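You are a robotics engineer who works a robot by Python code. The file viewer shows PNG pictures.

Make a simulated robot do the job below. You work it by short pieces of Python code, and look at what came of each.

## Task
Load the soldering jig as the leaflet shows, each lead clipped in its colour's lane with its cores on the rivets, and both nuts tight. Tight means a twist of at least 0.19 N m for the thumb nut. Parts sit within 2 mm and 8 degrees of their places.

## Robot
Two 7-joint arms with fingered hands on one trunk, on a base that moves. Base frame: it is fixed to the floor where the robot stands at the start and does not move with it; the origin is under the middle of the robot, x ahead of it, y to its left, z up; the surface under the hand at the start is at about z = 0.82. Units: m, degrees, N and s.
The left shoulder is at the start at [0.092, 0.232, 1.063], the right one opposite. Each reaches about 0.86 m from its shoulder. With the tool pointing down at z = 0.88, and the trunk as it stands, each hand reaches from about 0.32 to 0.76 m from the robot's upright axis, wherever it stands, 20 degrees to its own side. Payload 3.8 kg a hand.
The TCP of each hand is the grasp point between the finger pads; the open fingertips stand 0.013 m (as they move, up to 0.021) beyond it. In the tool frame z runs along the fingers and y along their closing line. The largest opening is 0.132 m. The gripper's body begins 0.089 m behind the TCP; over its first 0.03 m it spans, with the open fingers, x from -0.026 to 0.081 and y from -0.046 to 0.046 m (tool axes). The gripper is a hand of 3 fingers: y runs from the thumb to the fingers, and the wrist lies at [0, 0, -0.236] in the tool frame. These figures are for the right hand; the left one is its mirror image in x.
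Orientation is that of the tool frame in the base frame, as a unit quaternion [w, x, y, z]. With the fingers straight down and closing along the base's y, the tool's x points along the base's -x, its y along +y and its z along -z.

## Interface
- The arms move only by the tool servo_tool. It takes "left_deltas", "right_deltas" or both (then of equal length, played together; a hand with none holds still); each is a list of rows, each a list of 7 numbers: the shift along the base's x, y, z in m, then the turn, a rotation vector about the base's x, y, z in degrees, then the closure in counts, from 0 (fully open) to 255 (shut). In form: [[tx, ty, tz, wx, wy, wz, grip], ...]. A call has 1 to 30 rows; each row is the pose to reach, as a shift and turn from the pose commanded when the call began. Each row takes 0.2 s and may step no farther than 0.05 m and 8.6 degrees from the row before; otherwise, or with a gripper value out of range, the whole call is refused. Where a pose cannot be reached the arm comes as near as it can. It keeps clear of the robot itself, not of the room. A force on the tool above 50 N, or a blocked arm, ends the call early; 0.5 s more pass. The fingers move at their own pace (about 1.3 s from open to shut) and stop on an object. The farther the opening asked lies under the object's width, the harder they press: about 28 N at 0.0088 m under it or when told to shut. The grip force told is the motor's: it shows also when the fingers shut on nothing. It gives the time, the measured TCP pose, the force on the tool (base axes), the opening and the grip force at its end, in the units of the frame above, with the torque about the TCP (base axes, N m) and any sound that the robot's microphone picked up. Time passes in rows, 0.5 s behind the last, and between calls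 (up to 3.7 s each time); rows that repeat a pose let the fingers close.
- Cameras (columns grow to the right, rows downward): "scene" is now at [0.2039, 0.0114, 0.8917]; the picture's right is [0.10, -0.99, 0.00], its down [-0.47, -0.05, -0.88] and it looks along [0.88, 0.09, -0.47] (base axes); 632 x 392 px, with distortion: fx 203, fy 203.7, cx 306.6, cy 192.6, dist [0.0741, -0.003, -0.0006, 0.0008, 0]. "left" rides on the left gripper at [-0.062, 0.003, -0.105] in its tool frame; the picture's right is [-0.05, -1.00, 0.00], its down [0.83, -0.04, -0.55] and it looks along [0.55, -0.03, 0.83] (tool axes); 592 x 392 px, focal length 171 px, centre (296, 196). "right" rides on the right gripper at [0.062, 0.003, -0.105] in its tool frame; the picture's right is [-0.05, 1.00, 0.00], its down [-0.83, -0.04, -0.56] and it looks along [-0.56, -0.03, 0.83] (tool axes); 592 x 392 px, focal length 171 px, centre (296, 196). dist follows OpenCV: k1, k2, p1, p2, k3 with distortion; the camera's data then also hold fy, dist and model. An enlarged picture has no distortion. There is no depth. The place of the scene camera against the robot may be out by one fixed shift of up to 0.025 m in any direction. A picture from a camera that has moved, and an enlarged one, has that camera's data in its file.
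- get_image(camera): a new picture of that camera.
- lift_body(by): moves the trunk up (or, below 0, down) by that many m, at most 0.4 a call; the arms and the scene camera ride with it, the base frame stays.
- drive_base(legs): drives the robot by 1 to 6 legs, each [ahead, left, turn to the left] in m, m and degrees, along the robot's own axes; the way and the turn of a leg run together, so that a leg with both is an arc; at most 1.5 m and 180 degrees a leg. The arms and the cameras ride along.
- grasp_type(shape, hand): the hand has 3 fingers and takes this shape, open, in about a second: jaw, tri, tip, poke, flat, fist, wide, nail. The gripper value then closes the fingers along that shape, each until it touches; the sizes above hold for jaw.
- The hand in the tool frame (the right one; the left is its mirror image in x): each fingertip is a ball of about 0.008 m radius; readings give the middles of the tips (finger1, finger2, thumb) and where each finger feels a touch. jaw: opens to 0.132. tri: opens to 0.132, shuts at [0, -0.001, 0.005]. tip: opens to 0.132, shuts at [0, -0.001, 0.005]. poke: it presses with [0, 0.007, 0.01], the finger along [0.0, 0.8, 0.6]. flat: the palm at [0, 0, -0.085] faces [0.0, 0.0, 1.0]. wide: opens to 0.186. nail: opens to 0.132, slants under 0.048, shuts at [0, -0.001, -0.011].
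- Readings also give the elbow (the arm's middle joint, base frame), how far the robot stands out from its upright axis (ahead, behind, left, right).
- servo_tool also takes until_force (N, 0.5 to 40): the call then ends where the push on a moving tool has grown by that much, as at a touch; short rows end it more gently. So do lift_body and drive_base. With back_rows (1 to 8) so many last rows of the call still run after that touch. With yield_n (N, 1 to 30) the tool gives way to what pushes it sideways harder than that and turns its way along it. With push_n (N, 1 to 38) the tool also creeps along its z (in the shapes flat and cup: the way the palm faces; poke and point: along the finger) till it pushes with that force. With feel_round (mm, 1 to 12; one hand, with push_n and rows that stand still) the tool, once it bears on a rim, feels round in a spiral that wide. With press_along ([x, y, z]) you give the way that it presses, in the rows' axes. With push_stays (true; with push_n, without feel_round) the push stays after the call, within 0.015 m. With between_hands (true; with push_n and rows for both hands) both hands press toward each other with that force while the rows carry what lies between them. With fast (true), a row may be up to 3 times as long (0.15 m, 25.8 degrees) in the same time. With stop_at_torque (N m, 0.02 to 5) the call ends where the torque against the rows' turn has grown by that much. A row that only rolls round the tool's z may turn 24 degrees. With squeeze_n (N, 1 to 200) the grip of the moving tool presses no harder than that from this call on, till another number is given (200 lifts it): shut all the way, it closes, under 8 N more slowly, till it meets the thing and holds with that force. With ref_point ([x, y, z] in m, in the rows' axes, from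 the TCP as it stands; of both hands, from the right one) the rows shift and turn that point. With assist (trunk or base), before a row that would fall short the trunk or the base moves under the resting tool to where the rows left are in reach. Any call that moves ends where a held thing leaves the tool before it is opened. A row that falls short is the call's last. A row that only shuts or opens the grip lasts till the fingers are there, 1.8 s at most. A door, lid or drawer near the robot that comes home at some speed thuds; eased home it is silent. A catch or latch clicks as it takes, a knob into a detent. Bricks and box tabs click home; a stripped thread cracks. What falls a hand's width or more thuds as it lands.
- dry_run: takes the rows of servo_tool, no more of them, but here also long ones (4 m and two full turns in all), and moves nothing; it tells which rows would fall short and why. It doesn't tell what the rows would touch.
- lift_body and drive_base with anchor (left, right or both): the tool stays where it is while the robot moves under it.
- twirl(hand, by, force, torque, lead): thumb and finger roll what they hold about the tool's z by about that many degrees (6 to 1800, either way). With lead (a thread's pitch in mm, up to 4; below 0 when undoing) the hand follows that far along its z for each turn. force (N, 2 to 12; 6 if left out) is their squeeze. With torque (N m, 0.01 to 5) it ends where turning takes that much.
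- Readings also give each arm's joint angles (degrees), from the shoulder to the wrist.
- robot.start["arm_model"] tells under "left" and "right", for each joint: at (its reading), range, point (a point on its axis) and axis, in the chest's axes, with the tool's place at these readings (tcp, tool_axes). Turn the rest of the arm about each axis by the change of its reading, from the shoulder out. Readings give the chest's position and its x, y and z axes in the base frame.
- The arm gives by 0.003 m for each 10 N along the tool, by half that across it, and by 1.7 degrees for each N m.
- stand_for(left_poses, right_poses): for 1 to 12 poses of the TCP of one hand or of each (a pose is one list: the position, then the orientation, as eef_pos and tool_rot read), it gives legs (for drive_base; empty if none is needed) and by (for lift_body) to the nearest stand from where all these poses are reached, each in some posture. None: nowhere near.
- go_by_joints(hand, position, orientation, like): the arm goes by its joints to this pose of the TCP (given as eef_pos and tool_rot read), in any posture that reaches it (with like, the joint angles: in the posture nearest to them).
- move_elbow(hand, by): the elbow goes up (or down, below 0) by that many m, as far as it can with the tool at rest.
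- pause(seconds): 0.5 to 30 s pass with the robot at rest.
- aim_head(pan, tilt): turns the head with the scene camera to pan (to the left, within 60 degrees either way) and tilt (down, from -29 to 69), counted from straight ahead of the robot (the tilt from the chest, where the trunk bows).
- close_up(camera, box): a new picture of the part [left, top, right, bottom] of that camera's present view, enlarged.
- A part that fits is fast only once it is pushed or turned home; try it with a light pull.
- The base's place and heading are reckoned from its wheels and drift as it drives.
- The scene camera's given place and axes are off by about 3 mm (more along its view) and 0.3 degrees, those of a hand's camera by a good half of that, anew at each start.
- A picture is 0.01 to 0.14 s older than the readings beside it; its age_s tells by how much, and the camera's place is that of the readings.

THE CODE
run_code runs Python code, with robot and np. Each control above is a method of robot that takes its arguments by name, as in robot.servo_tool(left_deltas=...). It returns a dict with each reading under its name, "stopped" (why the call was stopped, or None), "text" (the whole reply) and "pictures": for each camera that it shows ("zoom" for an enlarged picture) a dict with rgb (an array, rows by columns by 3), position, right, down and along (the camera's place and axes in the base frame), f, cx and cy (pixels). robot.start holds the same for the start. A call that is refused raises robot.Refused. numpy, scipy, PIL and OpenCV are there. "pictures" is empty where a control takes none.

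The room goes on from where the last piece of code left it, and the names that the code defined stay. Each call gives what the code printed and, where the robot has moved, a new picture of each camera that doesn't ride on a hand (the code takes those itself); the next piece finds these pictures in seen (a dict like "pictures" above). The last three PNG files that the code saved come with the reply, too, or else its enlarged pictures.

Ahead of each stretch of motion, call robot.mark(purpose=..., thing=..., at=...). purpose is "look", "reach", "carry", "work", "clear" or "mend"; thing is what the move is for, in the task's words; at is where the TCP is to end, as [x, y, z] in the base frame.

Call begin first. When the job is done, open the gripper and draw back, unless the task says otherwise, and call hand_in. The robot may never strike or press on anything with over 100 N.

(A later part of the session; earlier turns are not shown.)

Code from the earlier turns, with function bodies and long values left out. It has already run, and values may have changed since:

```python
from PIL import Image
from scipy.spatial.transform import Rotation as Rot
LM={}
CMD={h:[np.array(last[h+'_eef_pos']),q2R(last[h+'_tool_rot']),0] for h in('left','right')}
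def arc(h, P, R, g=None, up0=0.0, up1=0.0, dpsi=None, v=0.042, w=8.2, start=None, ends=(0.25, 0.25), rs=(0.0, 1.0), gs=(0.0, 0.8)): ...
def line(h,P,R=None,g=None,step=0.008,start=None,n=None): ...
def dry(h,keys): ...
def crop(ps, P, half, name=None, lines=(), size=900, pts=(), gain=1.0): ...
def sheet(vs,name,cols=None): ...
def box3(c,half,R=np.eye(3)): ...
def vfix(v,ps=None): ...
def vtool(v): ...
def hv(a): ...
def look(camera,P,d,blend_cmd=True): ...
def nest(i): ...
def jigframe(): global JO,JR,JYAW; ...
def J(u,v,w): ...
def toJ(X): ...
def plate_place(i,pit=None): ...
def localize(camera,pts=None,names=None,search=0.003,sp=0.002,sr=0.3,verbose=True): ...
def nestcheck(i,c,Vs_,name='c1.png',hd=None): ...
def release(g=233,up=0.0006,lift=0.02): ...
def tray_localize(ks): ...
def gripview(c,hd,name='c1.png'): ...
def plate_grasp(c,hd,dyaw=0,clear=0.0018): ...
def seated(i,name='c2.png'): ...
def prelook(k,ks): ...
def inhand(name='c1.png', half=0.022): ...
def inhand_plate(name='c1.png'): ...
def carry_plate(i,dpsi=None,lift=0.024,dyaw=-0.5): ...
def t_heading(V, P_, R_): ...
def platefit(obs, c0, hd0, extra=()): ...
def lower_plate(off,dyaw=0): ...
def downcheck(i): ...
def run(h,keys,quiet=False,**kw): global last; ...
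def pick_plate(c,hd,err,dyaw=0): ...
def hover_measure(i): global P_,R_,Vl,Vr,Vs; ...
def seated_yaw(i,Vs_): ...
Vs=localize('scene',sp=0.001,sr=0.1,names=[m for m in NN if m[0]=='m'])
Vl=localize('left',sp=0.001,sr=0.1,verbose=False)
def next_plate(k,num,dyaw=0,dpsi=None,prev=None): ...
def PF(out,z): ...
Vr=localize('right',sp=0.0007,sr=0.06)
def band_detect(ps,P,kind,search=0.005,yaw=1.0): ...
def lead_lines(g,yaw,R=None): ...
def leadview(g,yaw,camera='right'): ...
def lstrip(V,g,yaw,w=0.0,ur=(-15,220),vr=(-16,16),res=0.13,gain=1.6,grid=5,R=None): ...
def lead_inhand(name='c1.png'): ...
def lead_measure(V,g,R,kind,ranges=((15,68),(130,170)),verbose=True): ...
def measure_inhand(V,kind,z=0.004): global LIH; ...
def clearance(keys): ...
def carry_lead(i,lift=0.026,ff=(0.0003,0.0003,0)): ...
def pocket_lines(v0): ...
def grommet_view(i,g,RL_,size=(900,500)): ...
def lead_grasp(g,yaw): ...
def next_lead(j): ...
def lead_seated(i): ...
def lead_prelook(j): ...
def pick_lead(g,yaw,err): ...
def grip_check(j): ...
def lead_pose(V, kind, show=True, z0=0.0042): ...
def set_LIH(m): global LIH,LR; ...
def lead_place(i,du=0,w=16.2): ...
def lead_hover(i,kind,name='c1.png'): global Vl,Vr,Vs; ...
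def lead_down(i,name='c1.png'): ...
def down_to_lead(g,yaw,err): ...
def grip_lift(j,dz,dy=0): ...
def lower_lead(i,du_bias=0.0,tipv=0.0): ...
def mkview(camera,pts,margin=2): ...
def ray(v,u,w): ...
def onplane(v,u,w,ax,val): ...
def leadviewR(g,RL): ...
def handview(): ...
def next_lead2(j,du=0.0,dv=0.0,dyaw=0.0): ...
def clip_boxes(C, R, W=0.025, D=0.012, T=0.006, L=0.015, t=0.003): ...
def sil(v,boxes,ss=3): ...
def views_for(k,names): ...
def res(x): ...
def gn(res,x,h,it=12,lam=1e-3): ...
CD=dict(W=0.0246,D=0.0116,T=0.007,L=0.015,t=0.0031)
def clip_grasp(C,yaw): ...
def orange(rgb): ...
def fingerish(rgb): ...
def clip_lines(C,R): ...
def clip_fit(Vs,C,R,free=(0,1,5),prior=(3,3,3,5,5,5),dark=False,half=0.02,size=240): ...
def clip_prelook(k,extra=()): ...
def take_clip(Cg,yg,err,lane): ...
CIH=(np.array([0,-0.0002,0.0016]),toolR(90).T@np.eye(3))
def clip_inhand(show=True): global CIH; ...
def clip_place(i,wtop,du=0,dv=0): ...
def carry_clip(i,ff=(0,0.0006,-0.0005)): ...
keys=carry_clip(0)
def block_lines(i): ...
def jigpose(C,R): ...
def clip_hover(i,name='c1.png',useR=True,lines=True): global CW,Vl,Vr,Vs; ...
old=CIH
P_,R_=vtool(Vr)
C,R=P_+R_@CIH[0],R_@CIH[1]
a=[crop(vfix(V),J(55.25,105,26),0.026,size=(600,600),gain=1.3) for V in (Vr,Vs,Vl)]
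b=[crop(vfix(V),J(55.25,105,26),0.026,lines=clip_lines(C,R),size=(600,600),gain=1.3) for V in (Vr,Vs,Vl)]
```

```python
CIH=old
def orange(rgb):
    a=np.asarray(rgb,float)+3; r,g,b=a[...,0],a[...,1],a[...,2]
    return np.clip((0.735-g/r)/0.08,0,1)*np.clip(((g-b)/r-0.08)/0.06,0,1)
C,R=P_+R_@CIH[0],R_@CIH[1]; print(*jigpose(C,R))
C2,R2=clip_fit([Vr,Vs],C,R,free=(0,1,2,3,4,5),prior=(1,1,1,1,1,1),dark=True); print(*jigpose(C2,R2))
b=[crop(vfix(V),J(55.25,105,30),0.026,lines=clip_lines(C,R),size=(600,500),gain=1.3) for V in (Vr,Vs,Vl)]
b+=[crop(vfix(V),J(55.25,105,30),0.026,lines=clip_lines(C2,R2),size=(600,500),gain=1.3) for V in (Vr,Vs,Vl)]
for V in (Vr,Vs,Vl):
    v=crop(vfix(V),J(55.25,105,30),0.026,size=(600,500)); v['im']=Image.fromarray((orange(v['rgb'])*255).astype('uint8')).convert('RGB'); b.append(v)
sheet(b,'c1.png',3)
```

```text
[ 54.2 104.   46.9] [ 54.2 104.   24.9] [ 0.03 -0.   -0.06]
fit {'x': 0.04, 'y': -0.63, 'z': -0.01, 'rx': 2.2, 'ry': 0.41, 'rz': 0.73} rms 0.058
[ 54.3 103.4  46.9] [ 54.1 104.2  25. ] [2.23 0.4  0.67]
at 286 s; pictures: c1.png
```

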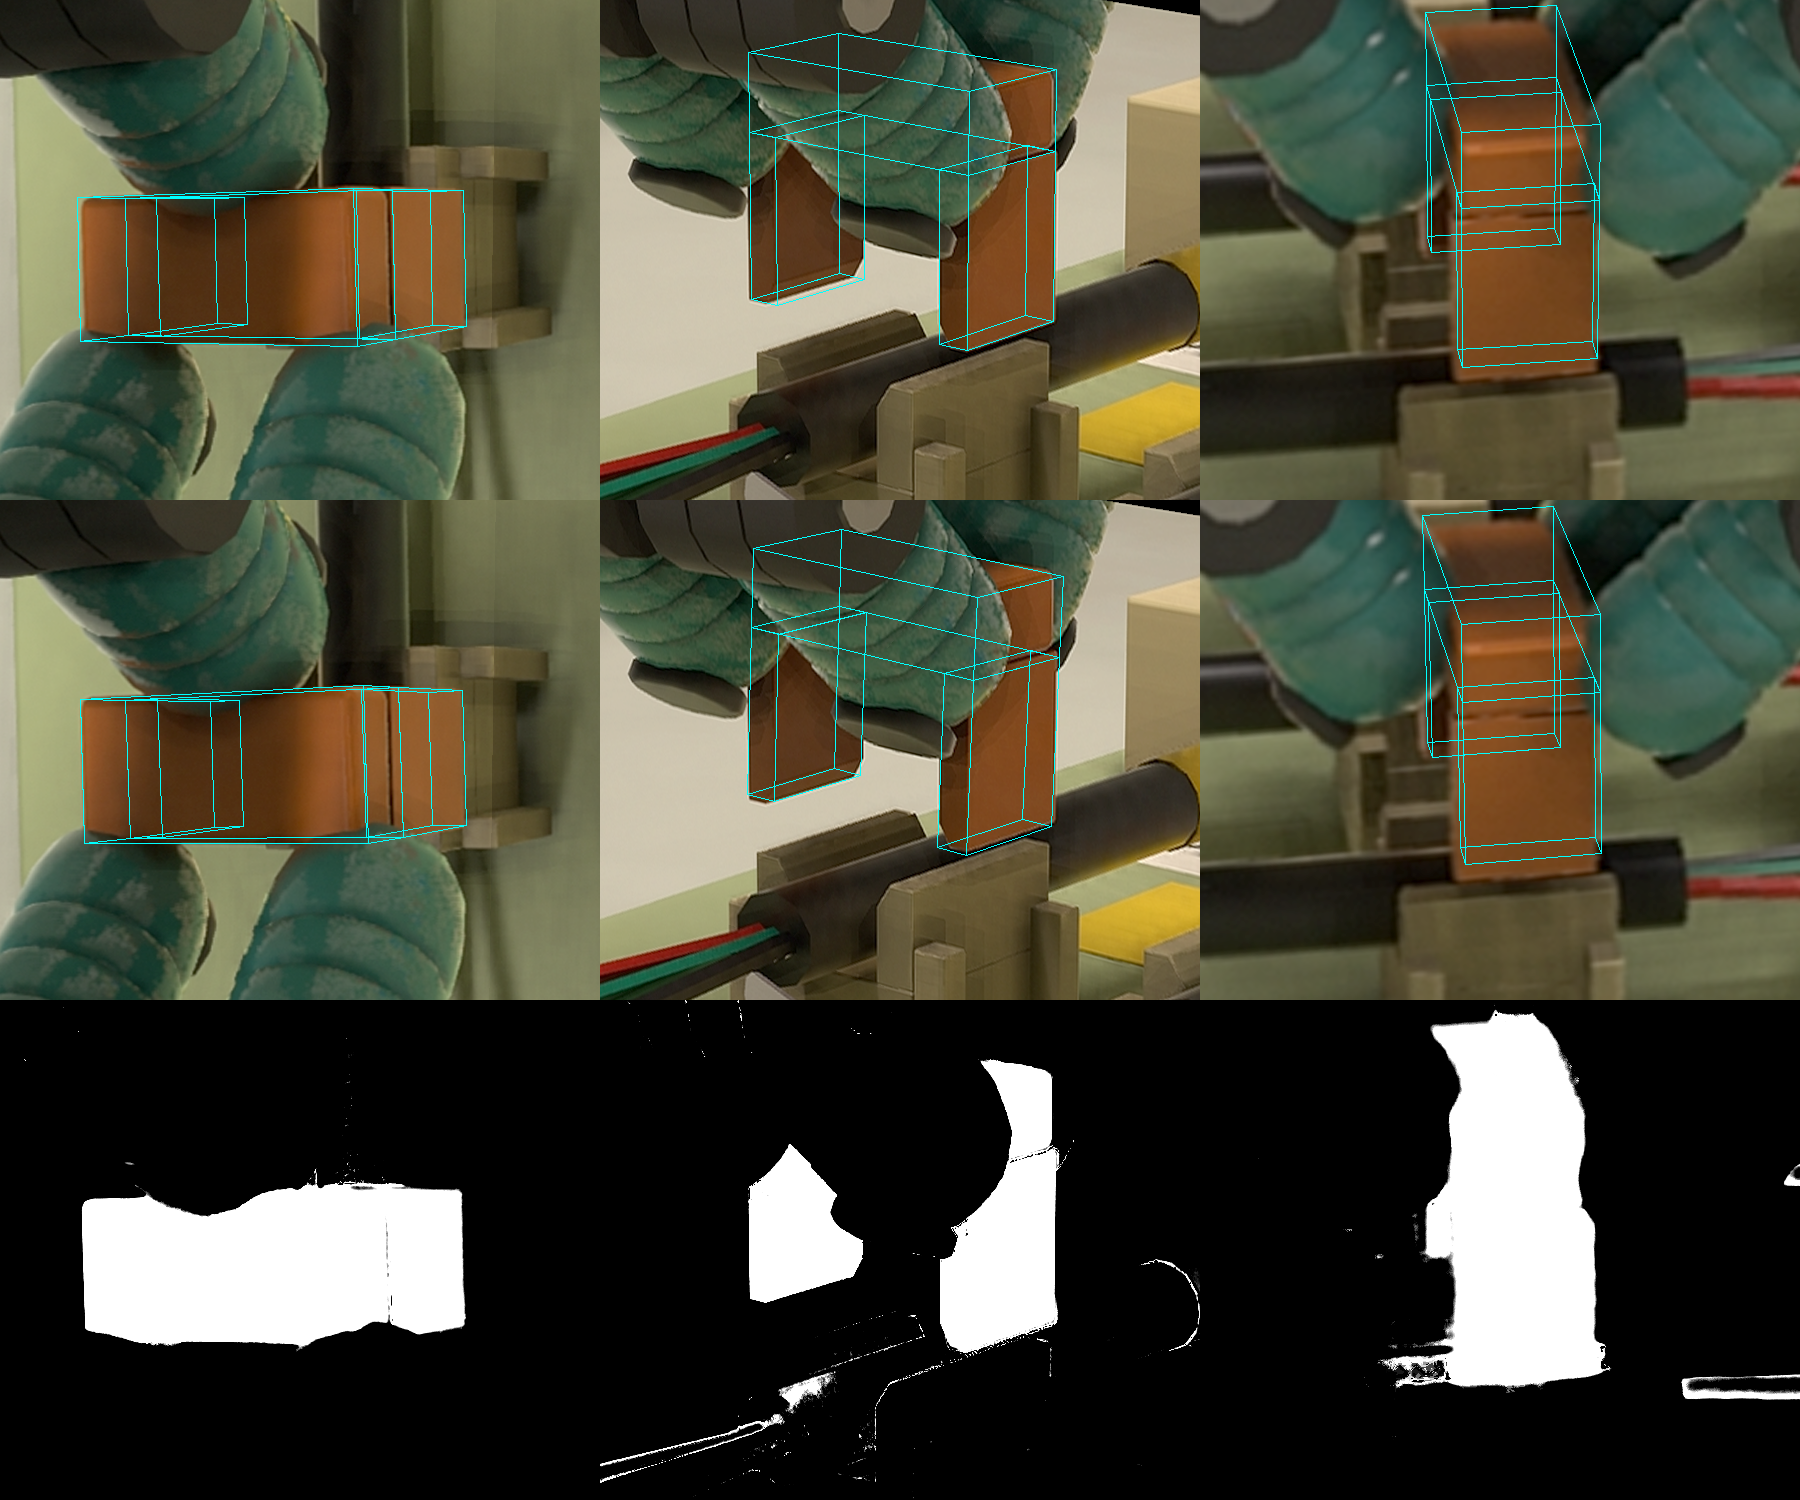

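```python
def lower_clip(i,C,R,wend=35.4,F=5):
    Pc,Rc,_=CMD['right']; dR=JR@R.T; keys=[]
    for w in (45.3,43.5,41.5,39.5,37.3,wend):
        keys.append((J(55.25,105-42*i,w)+dR@(Pc-C),dR@Rc,255))
    return run('right',keys,until_force=F)
lower_clip(0,C+JR@[0,0.0001,0],R);
```

```text
t 287.8 stop: stopped in row 6 (right hand): the force on the tool changed by as much as was asked; the commanded pose now lies on the row's line, as far along as the tool got | pos [0.2934 0.2099 0.8718] err mm [ 0.1 -0.5  0.2] rot err [ 0.2 -0.  -0. ] F [-0.1, -2.3, 2.1] M [0.01, -0.04, 0.01] w 0.0086 gf 6.6
   tips [[0.0115, 0.0121, 0.0045], [-0.012, 0.0114, 0.0052], [0.0006, -0.0129, 0.0042]] q [118.7, 31.9, -70.4, 90.7, -84.6, 94.5, 101.9]
   > right_touch: [[0.012, 0.0056, 0.004], [-0.0112, 0.0052, 0.006], [-0.0001, -0.0061, 0.004]]
   > right joints allow a turn about the tool's z of: [70.0, -270.0]
   > stopped in row 6 (right hand): the force on the tool changed by as much as was asked; the commanded pose now lies on the row's line, as far along as the tool got
at 288 s; pictures: scene
```

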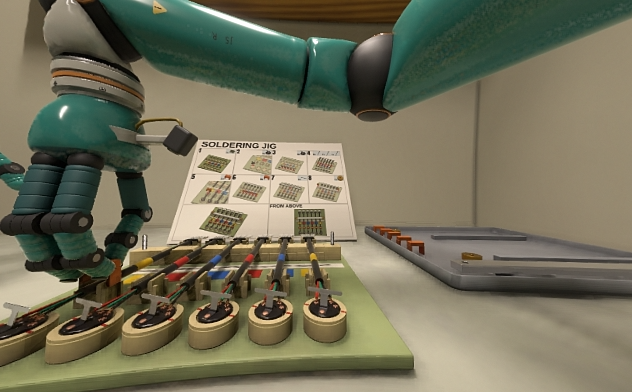

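```python
def clip_show(i,name='c1.png',w=22,cams=('right','scene','left'),half=0.026):
    X=J(55.25,105-42*i,w); sheet([crop(vfix(look(c,X,0.035)),X,half,size=(600,600),gain=1.4) for c in cams],name)
clip_show(0); print(toJ(CMD['right'][0]))
```

```text
[ 56.1 107.2  39.4]
at 288 s; pictures: c1.png
```

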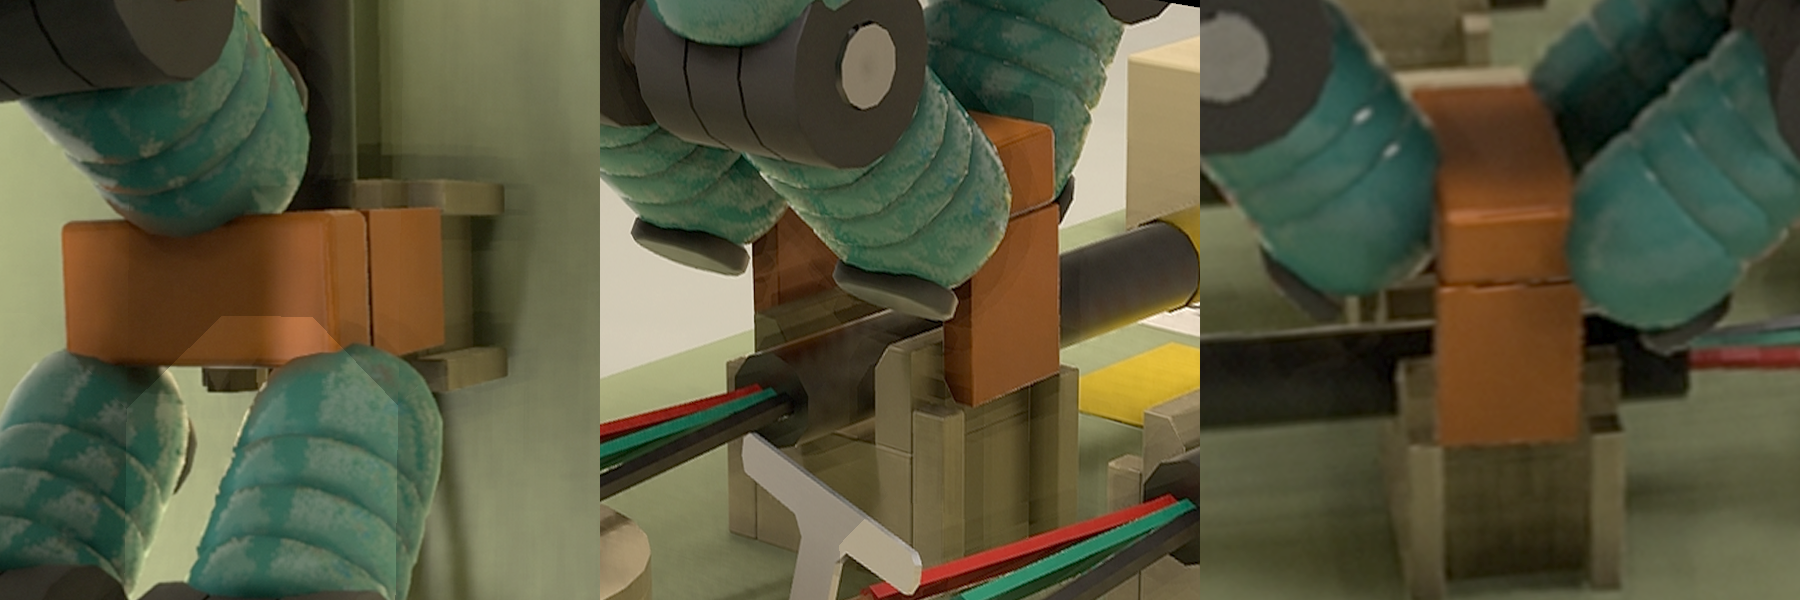

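```python
Pc,Rc,_=CMD['right']; P1=Pc+JR@np.array([-0.0007,-0.0004,0.0002])
keys=[(P1,Rc,255)]+[(P1-[0,0,d],Rc,255) for d in (0.001,0.0022,0.0033)]
run('right',keys,until_force=5); print(toJ(CMD['right'][0]))
```

```text
t 288.8 stop: None | pos [0.2927 0.2092 0.8707] err mm [ 0.1 -0.7  2.2] rot err [ 0.3 -0.1 -0. ] F [-1.9, -0.4, 5.9] M [-0.01, -0.03, 0.03] w 0.0088 gf 6.6
   tips [[0.0115, 0.0121, 0.0045], [-0.012, 0.0114, 0.0052], [0.0006, -0.0129, 0.0042]] q [118.6, 32.0, -70.5, 90.8, -84.7, 94.3, 102.0]
   > right_touch: [[0.0125, 0.0056, 0.0037], [-0.0116, 0.0063, 0.0039], [0.0003, -0.0065, 0.0038]]
   > right joints allow a turn about the tool's z of: [70.0, -270.0]
[ 55.4 106.8  36.3]
at 289 s; pictures: scene
```

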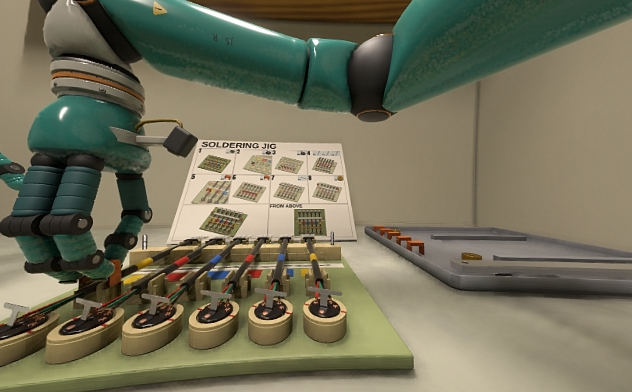

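```python
clip_show(0)
```

```text
at 289 s; pictures: c1.png
```

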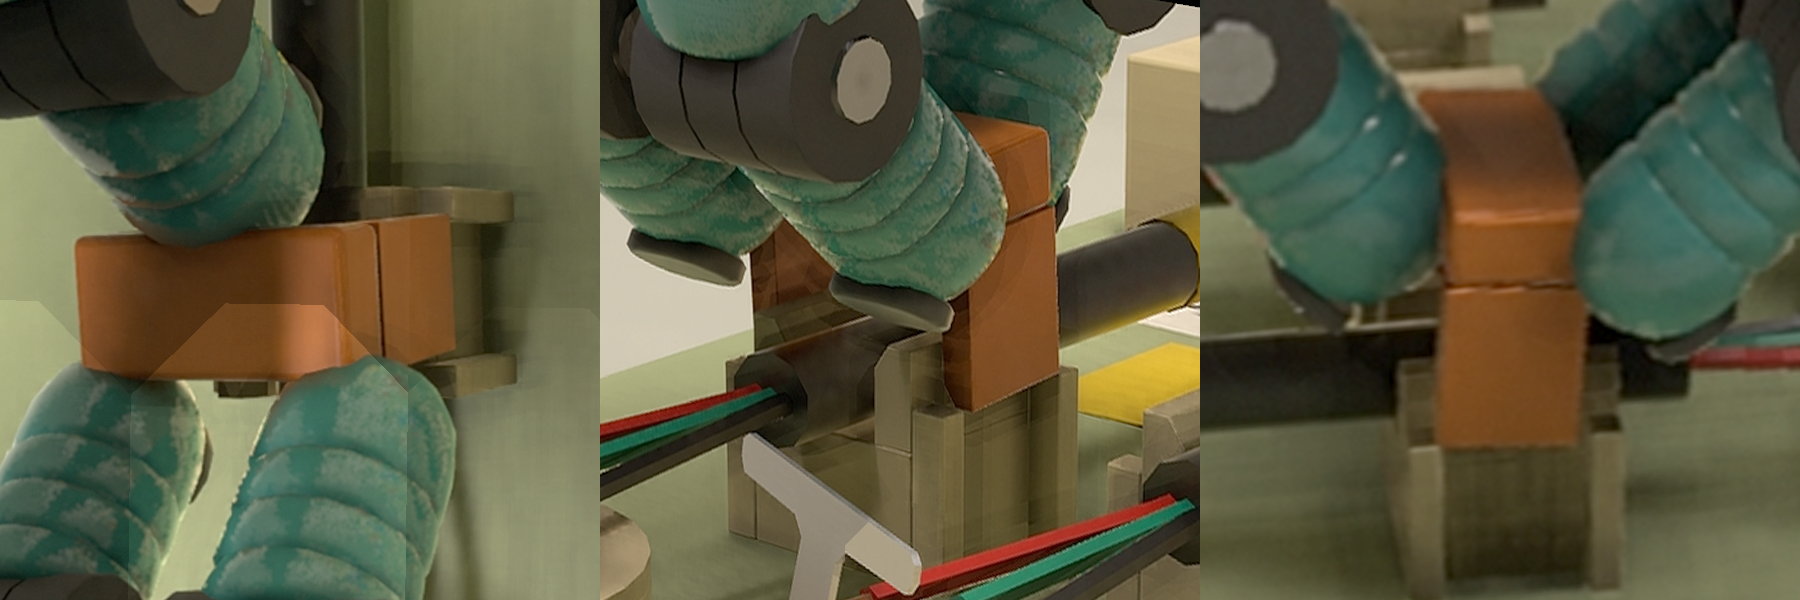

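```python
Pc,Rc,_=CMD['right']; robot.mark(purpose='mend',thing='clip',at=Pc.tolist())
P1=Pc+JR@np.array([-0.0002,0,0.0037]); run('right',[(P1,Rc,255)]);
```

```text
t 289.3 stop: None | pos [0.2944 0.2097 0.8719] err mm [ 2.  -0.2 -0.3] rot err [ 0.2 -0.  -0. ] F [1.1, -0.4, 0.4] M [-0.02, 0.0, 0.01] w 0.0087 gf 7.4
   tips [[0.0115, 0.0121, 0.0045], [-0.012, 0.0114, 0.0052], [0.0006, -0.0129, 0.0042]] q [118.7, 32.0, -70.4, 90.7, -84.6, 94.5, 101.9]
   > right_touch: [[0.0118, 0.0064, 0.0048], [-0.012, 0.0049, 0.0048], [0.0005, -0.006, 0.0037]]
   > right joints allow a turn about the tool's z of: [70.0, -270.0]
at 289 s; pictures: scene
```

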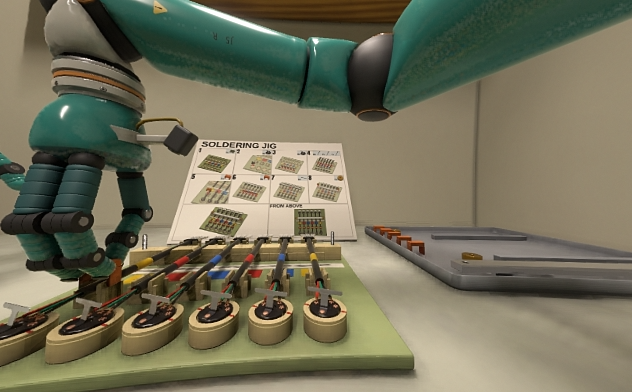

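```python
X=J(55.25,105,22); Vr=look('right',X,0.035); Vl2=look('left',X,0.035); Vs2=look('scene',X,0.035)
sheet([crop(vfix(Vr),J(55.25,93,18),0.015,size=(600,800),gain=1.6),crop(vfix(Vs2),J(55.25,93,22),0.015,size=(600,800),gain=1.6),crop(vfix(Vl2),J(55.25,117,22),0.015,size=(600,800),gain=1.6)],'c1.png')
```

```text
at 289 s; pictures: c1.png
```

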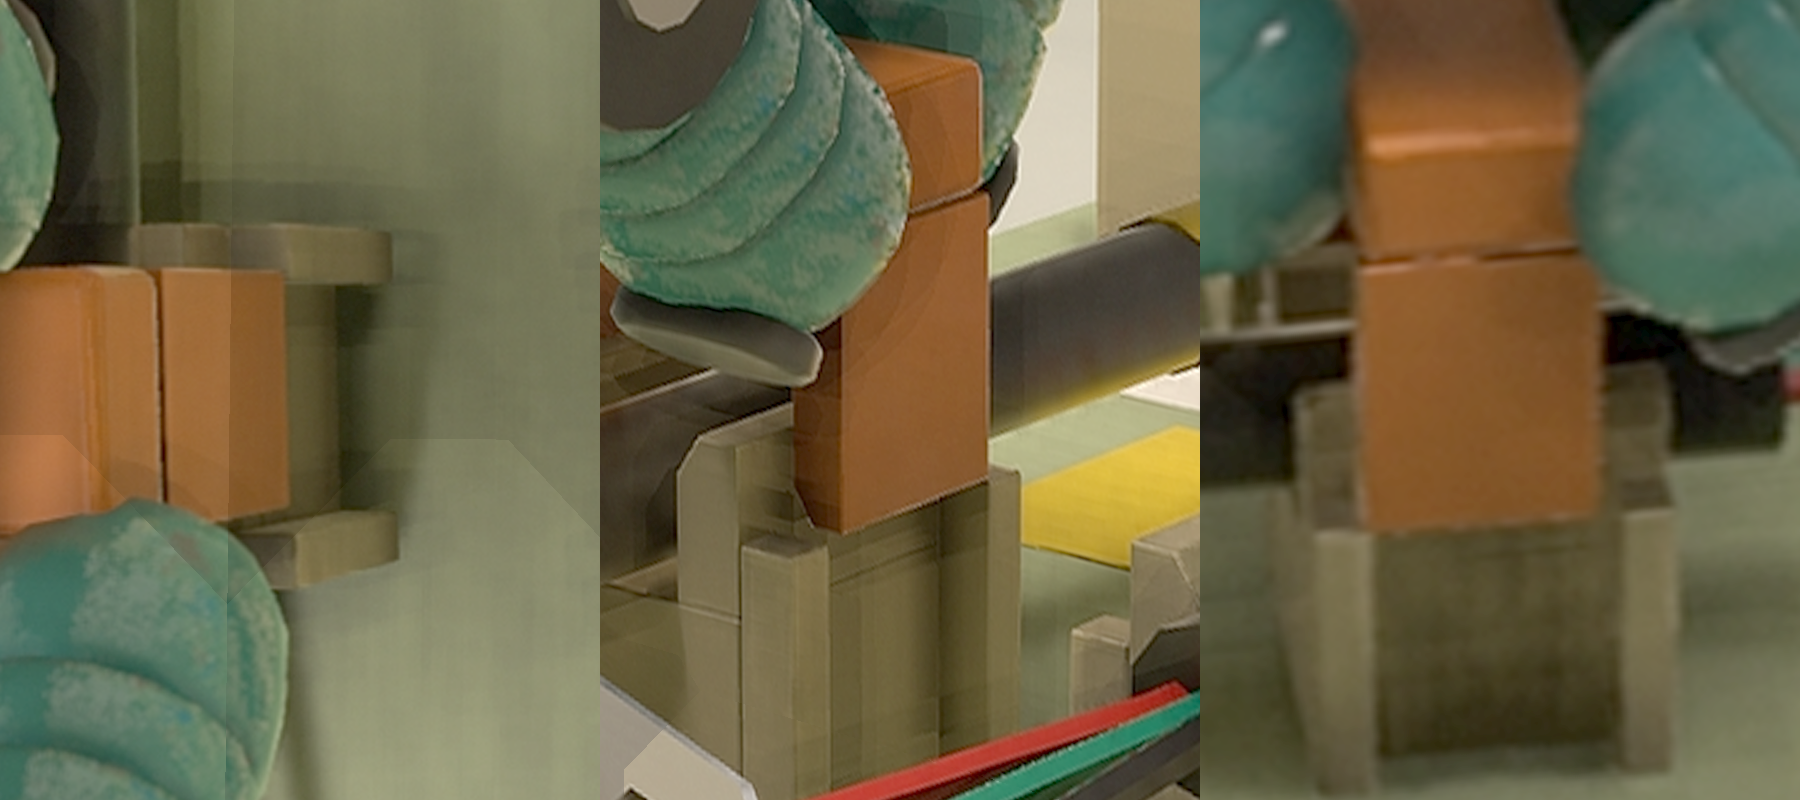

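```python
Pc,Rc,_=CMD['right']
run('right',[(Pc+[0,0,0.003],Rc,255),(Pc+[0,0,0.0018],Rc,255),(Pc+[0,0,0.0002],Rc,255)]);
```

```text
t 290.2 stop: None | pos [0.2934 0.2092 0.8709] err mm [ 1.  -0.7 -1.5] rot err [ 0.2  0.1 -0. ] F [0.0, -0.1, 0.3] M [0.0, 0.01, 0.0] w 0.0087 gf 7.1
   tips [[0.0115, 0.0121, 0.0045], [-0.012, 0.0114, 0.0052], [0.0006, -0.0129, 0.0042]] q [118.7, 32.0, -70.4, 90.8, -84.5, 94.5, 102.1]
   > right_touch: [[0.0122, 0.0059, 0.0049], [-0.0108, 0.0045, 0.0042], [-0.0005, -0.0056, 0.0043]]
   > right joints allow a turn about the tool's z of: [70.0, -270.0]
at 290 s; pictures: scene
```

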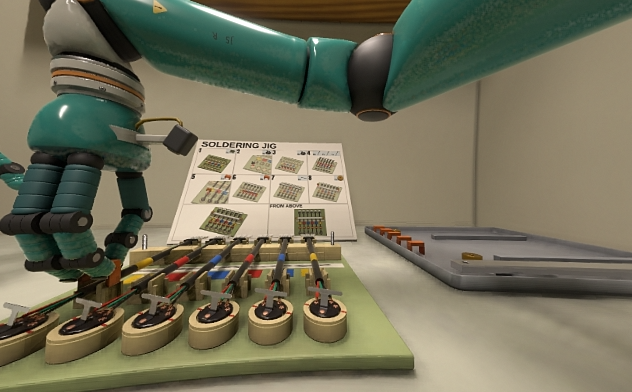

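```python
def clip_gap(i,name='c1.png'):
    global Vr,Vl2,Vs2
    v0=105-42*i; X=J(55.25,v0,22); Vr=look('right',X,0.035); Vl2=look('left',X,0.035); Vs2=look('scene',X,0.035)
    sheet([crop(vfix(Vr),J(55.25,v0-12,18),0.015,size=(600,800),gain=1.6),crop(vfix(Vs2),J(55.25,v0-12,22),0.015,size=(600,800),gain=1.6),crop(vfix(Vl2),J(55.25,v0+12,22),0.015,size=(600,800),gain=1.6)],name)
clip_gap(0)
```

```text
at 290 s; pictures: c1.png
```

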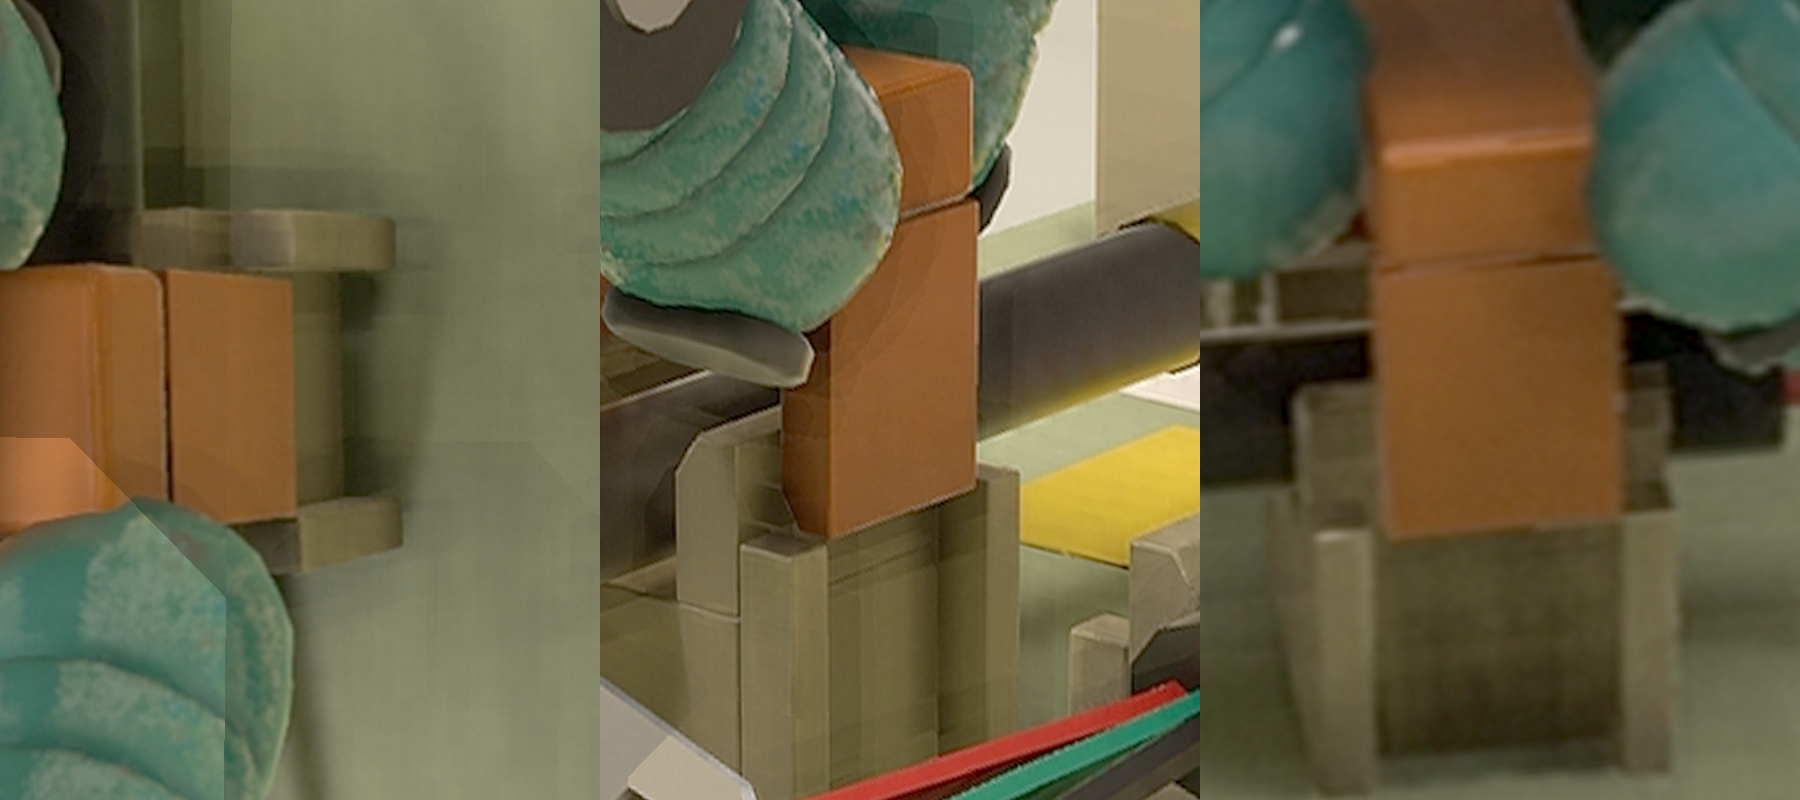

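```python
Pc,Rc,_=CMD['right']; P1=Pc+JR@np.array([0.0004,0,0])
keys=[(P1+[0,0,d],Rc,255) for d in (0.0028,0.0016,0.0,-0.0012,-0.0026,-0.004)]
run('right',keys,until_force=5); print(toJ(CMD['right'][0]))
```

```text
t 292.1 stop: stopped in row 6 (right hand): the force on the tool changed by as much as was asked; the commanded pose now lies on the row's line, as far along as the tool got | pos [0.2931 0.2093 0.8707] err mm [ 0.3 -0.6  0. ] rot err [ 0.2  0.1 -0. ] F [0.5, -0.7, 2.7] M [0.01, -0.01, 0.0] w 0.0083 gf 7.3
   tips [[0.0115, 0.0121, 0.0045], [-0.012, 0.0114, 0.0052], [0.0006, -0.0129, 0.0042]] q [118.7, 31.9, -70.4, 90.8, -84.6, 94.5, 102.1]
   > right_touch: [[0.0127, 0.0055, 0.0049], [-0.0115, 0.0052, 0.0052], [-0.0002, -0.0069, 0.0042]]
   > right joints allow a turn about the tool's z of: [70.0, -270.0]
   > stopped in row 6 (right hand): the force on the tool changed by as much as was asked; the commanded pose now lies on the row's line, as far along as the tool got
[ 55.6 106.8  38.5]
at 292 s; pictures: scene
```

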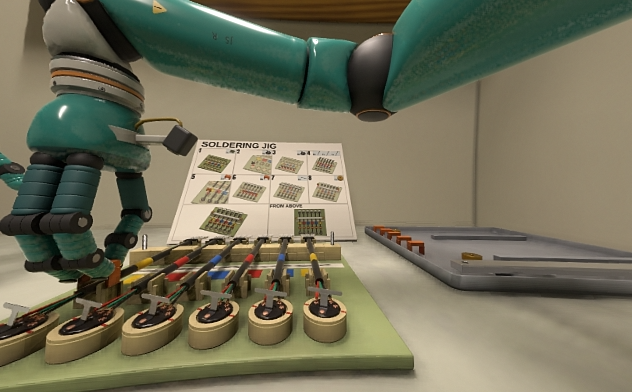

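```python
clip_gap(0)
```

```text
at 292 s; pictures: c1.png
```

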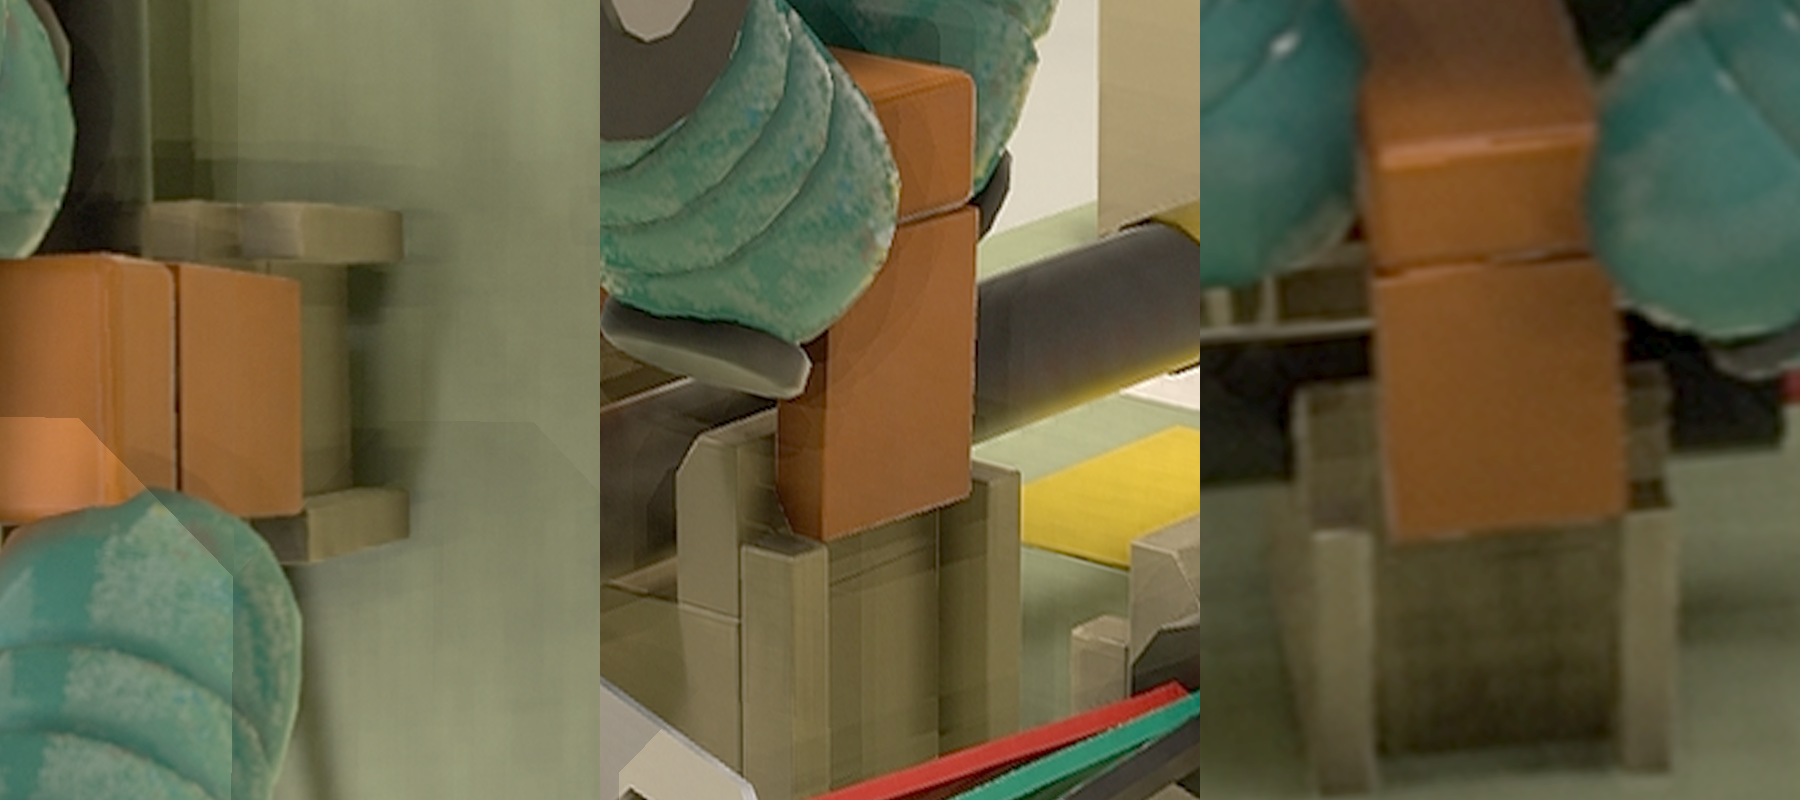

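```python
MARKS=[n for n in LM if n[0]=='m']
def clip_world(i,C0=None,R0_=None,name='c1.png',free=(0,1,2,3,4,5)):
    # clip pose in the jig from the scene camera (fixed by the red marks) and the hand camera (its shift is fixed by the marks, then by the clip)
    global Vr,Vs,CW
    v0=105-42*i; X=J(55.25,v0,25)
    Vs=localize('scene',names=MARKS,sp=0.002,sr=0.3); Vs['ps']=look('scene',X,0.035)['ps']
    try: Vr=localize('right',pts=[J(u,v,w) for u in (-20,75) for v in (max(v0-60,-125),min(v0+100,125)) for w in (0,50)],names=MARKS,sp=0.0007,sr=0.05)
    except Exception as e: print('no right fix',e); Vr=look('right',X,0.035)
    P_,R_=vtool(Vr); print('tool-cmd',np.round((P_-CMD['right'][0])*1e3,2))
    C,R=P_+R_@CIH[0],R_@CIH[1]; print('by the hand',*jigpose(C,R))
    C,R=clip_fit([Vr,Vs],C,R,free=free,prior=(1.5,1.5,1.5,0.7,2,1.5),dark=True); print('fitted     ',*jigpose(C,R)); CW=(C,R)
    print('front edge',np.round(toJ(C+R@[-0.006,0,-0.022]),2),'in hand',np.round((C-P_)@R_*1e3,2))
    L=clip_lines(C,R)+block_lines(i); wm=toJ(C)[2]-16
    sheet([crop(vfix(Vr),J(55.25,v0-3,wm),0.021,lines=L,size=(900,700),gain=1.5),crop(vfix(Vs),J(55.25,v0,wm),0.025,lines=L,size=(900,700),gain=1.5)],name)
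    return C,R
CD['D']=0.0119
C,R=clip_world(0)
```

```text
scene 8 of 8 med 0.04 [-0.28 -0.02 -0.11] [ 0.01  0.07 -0.04]
right 3 of 3 med 0.06 [ 0.6  -0.73 -1.66] [ 0.01  0.01 -0.  ]
tool-cmd [-0.79 -1.66  1.37]
by the hand [ 55.  104.4  38.7] [ 55.  104.5  16.7] [ 0.1  -0.01 -0.03]
fit {'x': 0.75, 'y': 0.74, 'z': -1.55, 'rx': -0.06, 'ry': 1.65, 'rz': 0.93} rms 0.038
fitted      [ 55.7 105.2  37.1] [ 55.1 105.2  15.1] [0.04 1.63 0.89]
front edge [ 49.1 105.1  15.3] in hand [ 0.02 -1.05  2.68]
at 292 s; pictures: c1.png
```

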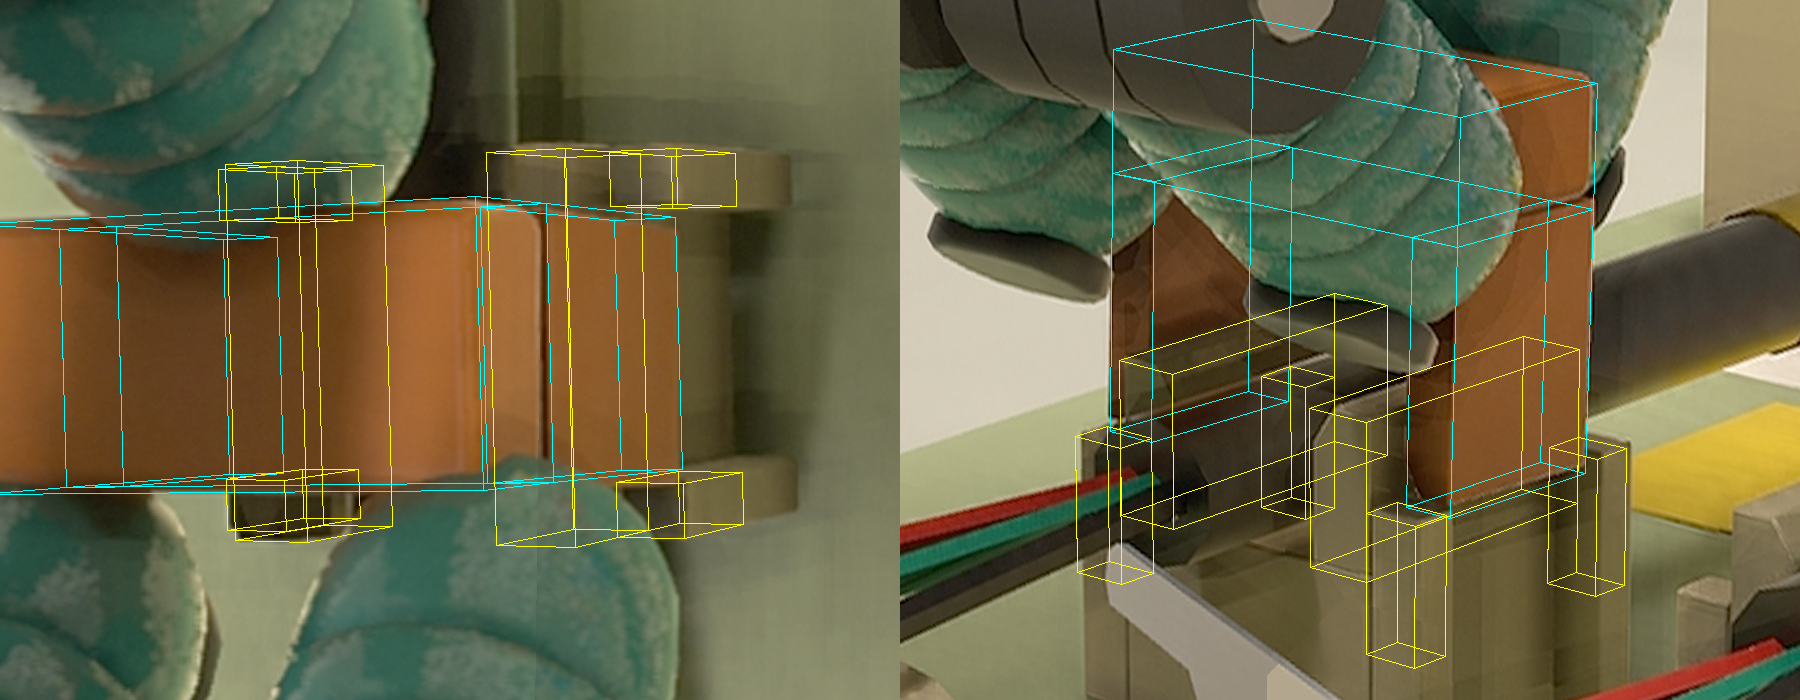

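```python
Ry=lambda a: Rot.from_euler('y',a,degrees=True).as_matrix()
def clip_ref(F,R):
    # tie the clip's front lower edge F (world) and its axes R to the commanded pose
    global FREF
    Pc,Rc,_=CMD['right']; FREF=((F-Pc)@Rc,Rc.T@R)
def fkey(i,u,w,lean,dv=0,g=255):
    Rt=JR@Ry(lean)@FREF[1].T; return (J(u,105-42*i+dv,w)-Rt@FREF[0],Rt,g)
clip_ref(J(48.55,105.1,15.1),JR@Ry(2.7))
run('right',[fkey(0,*a) for a in ((49.2,17.8,2),(50.5,19.0,-2),(51.4,18.6,-6),(51.5,17.8,-8),(51.0,16.8,-8))]);
```

```text
t 293.4 stop: None | pos [0.2907 0.2103 0.8729] err mm [-0.1  0.5 -0.4] rot err [-0.2  0.  -0.1] F [-0.1, -0.2, -0.3] M [0.02, 0.02, 0.01] w 0.0074 gf 6.6
   tips [[0.0115, 0.0121, 0.0045], [-0.0122, 0.0109, 0.0059], [0.0006, -0.0129, 0.0042]] q [121.9, 31.0, -73.7, 97.3, -91.6, 95.0, 109.6]
   > right_touch: [[0.0112, 0.006, 0.0044], [-0.0114, 0.0048, 0.0046], [0.0, -0.0076, 0.0038]]
   > right joints allow a turn about the tool's z of: [60.0, -280.0]
at 293 s; pictures: scene
```

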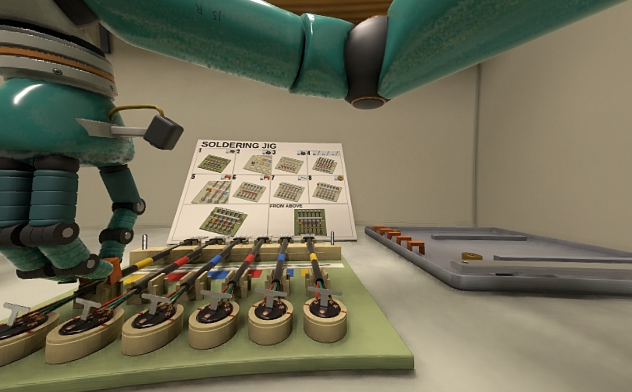

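```python
clip_gap(0)
```

```text
at 293 s; pictures: c1.png
```

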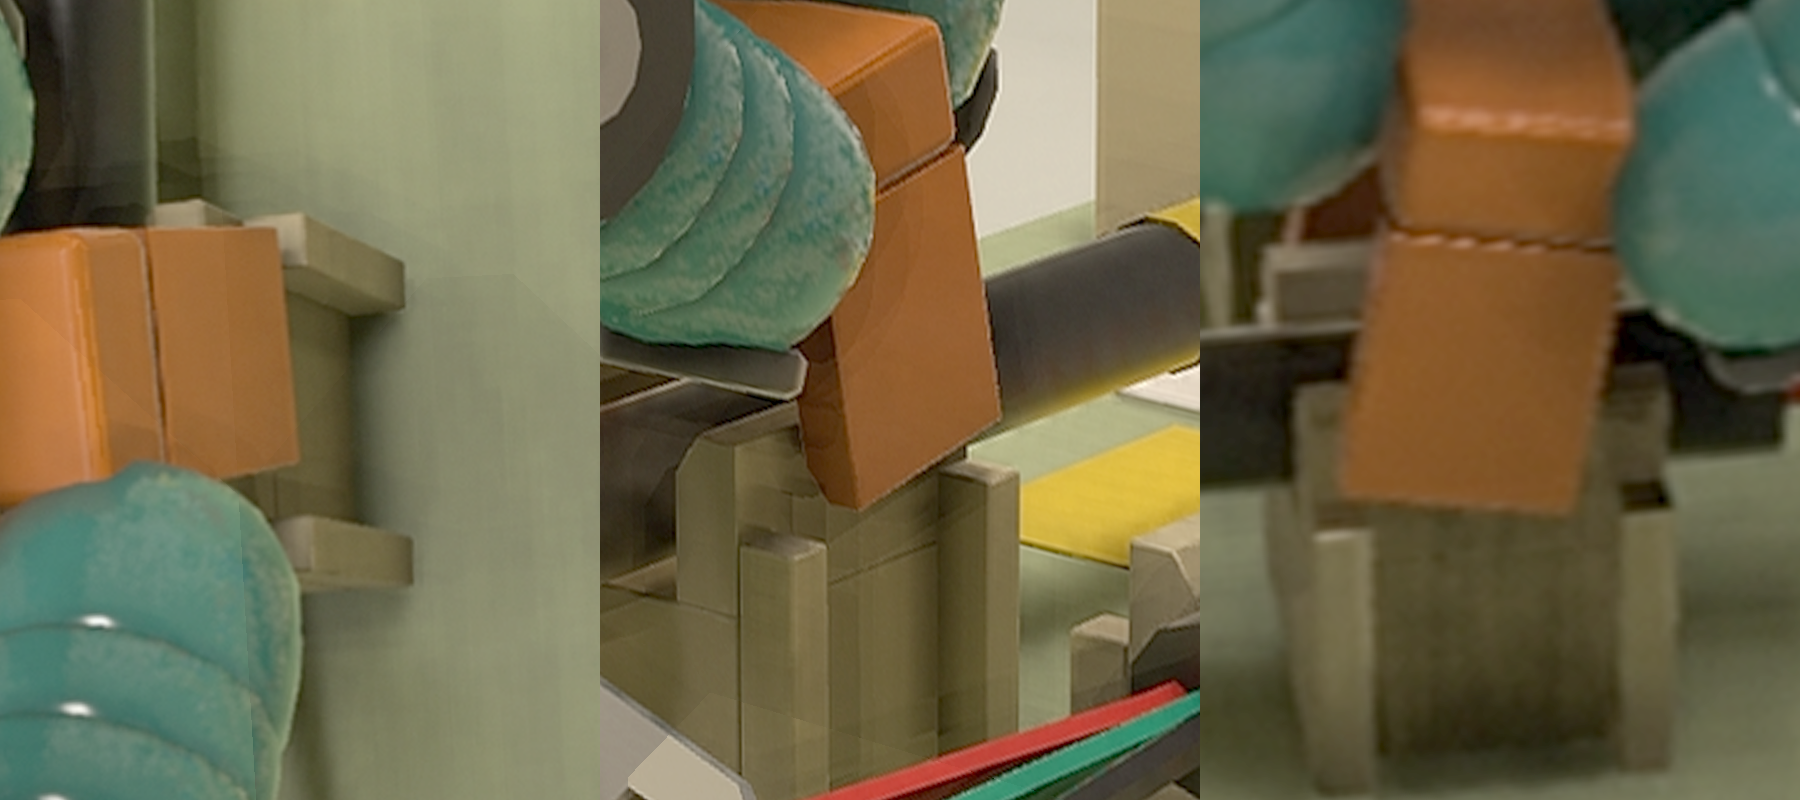

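```python
run('right',[fkey(0,*a) for a in ((50.3,15.8,-8),(49.3,14.9,-8),(48.3,14.3,-7.5),(48.1,14.2,-4),(48.2,14.0,-0.5))],until_force=5);
```

```text
t 294.8 stop: None | pos [0.291  0.2091 0.8688] err mm [-0.1 -0.7 -1.2] rot err [ 0.3 -0.1 -0.1] F [-0.2, 0.4, 0.5] M [0.01, -0.01, 0.01] w 0.0074 gf 7.4
   tips [[0.0115, 0.0121, 0.0045], [-0.0122, 0.0109, 0.0059], [0.0006, -0.0129, 0.0042]] q [119.3, 31.9, -71.4, 93.4, -87.0, 94.2, 104.6]
   > right_touch: [[0.0126, 0.0062, 0.0049], [-0.0102, 0.005, 0.005], [0.0006, -0.0064, 0.0042]]
   > right joints allow a turn about the tool's z of: [70.0, -270.0]
at 295 s; pictures: scene
```

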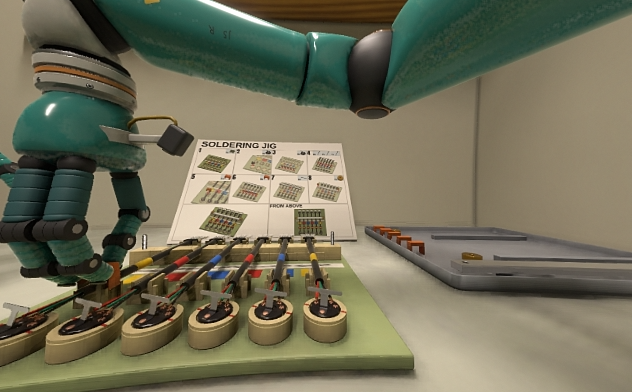

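```python
clip_gap(0)
```

```text
at 295 s; pictures: c1.png
```

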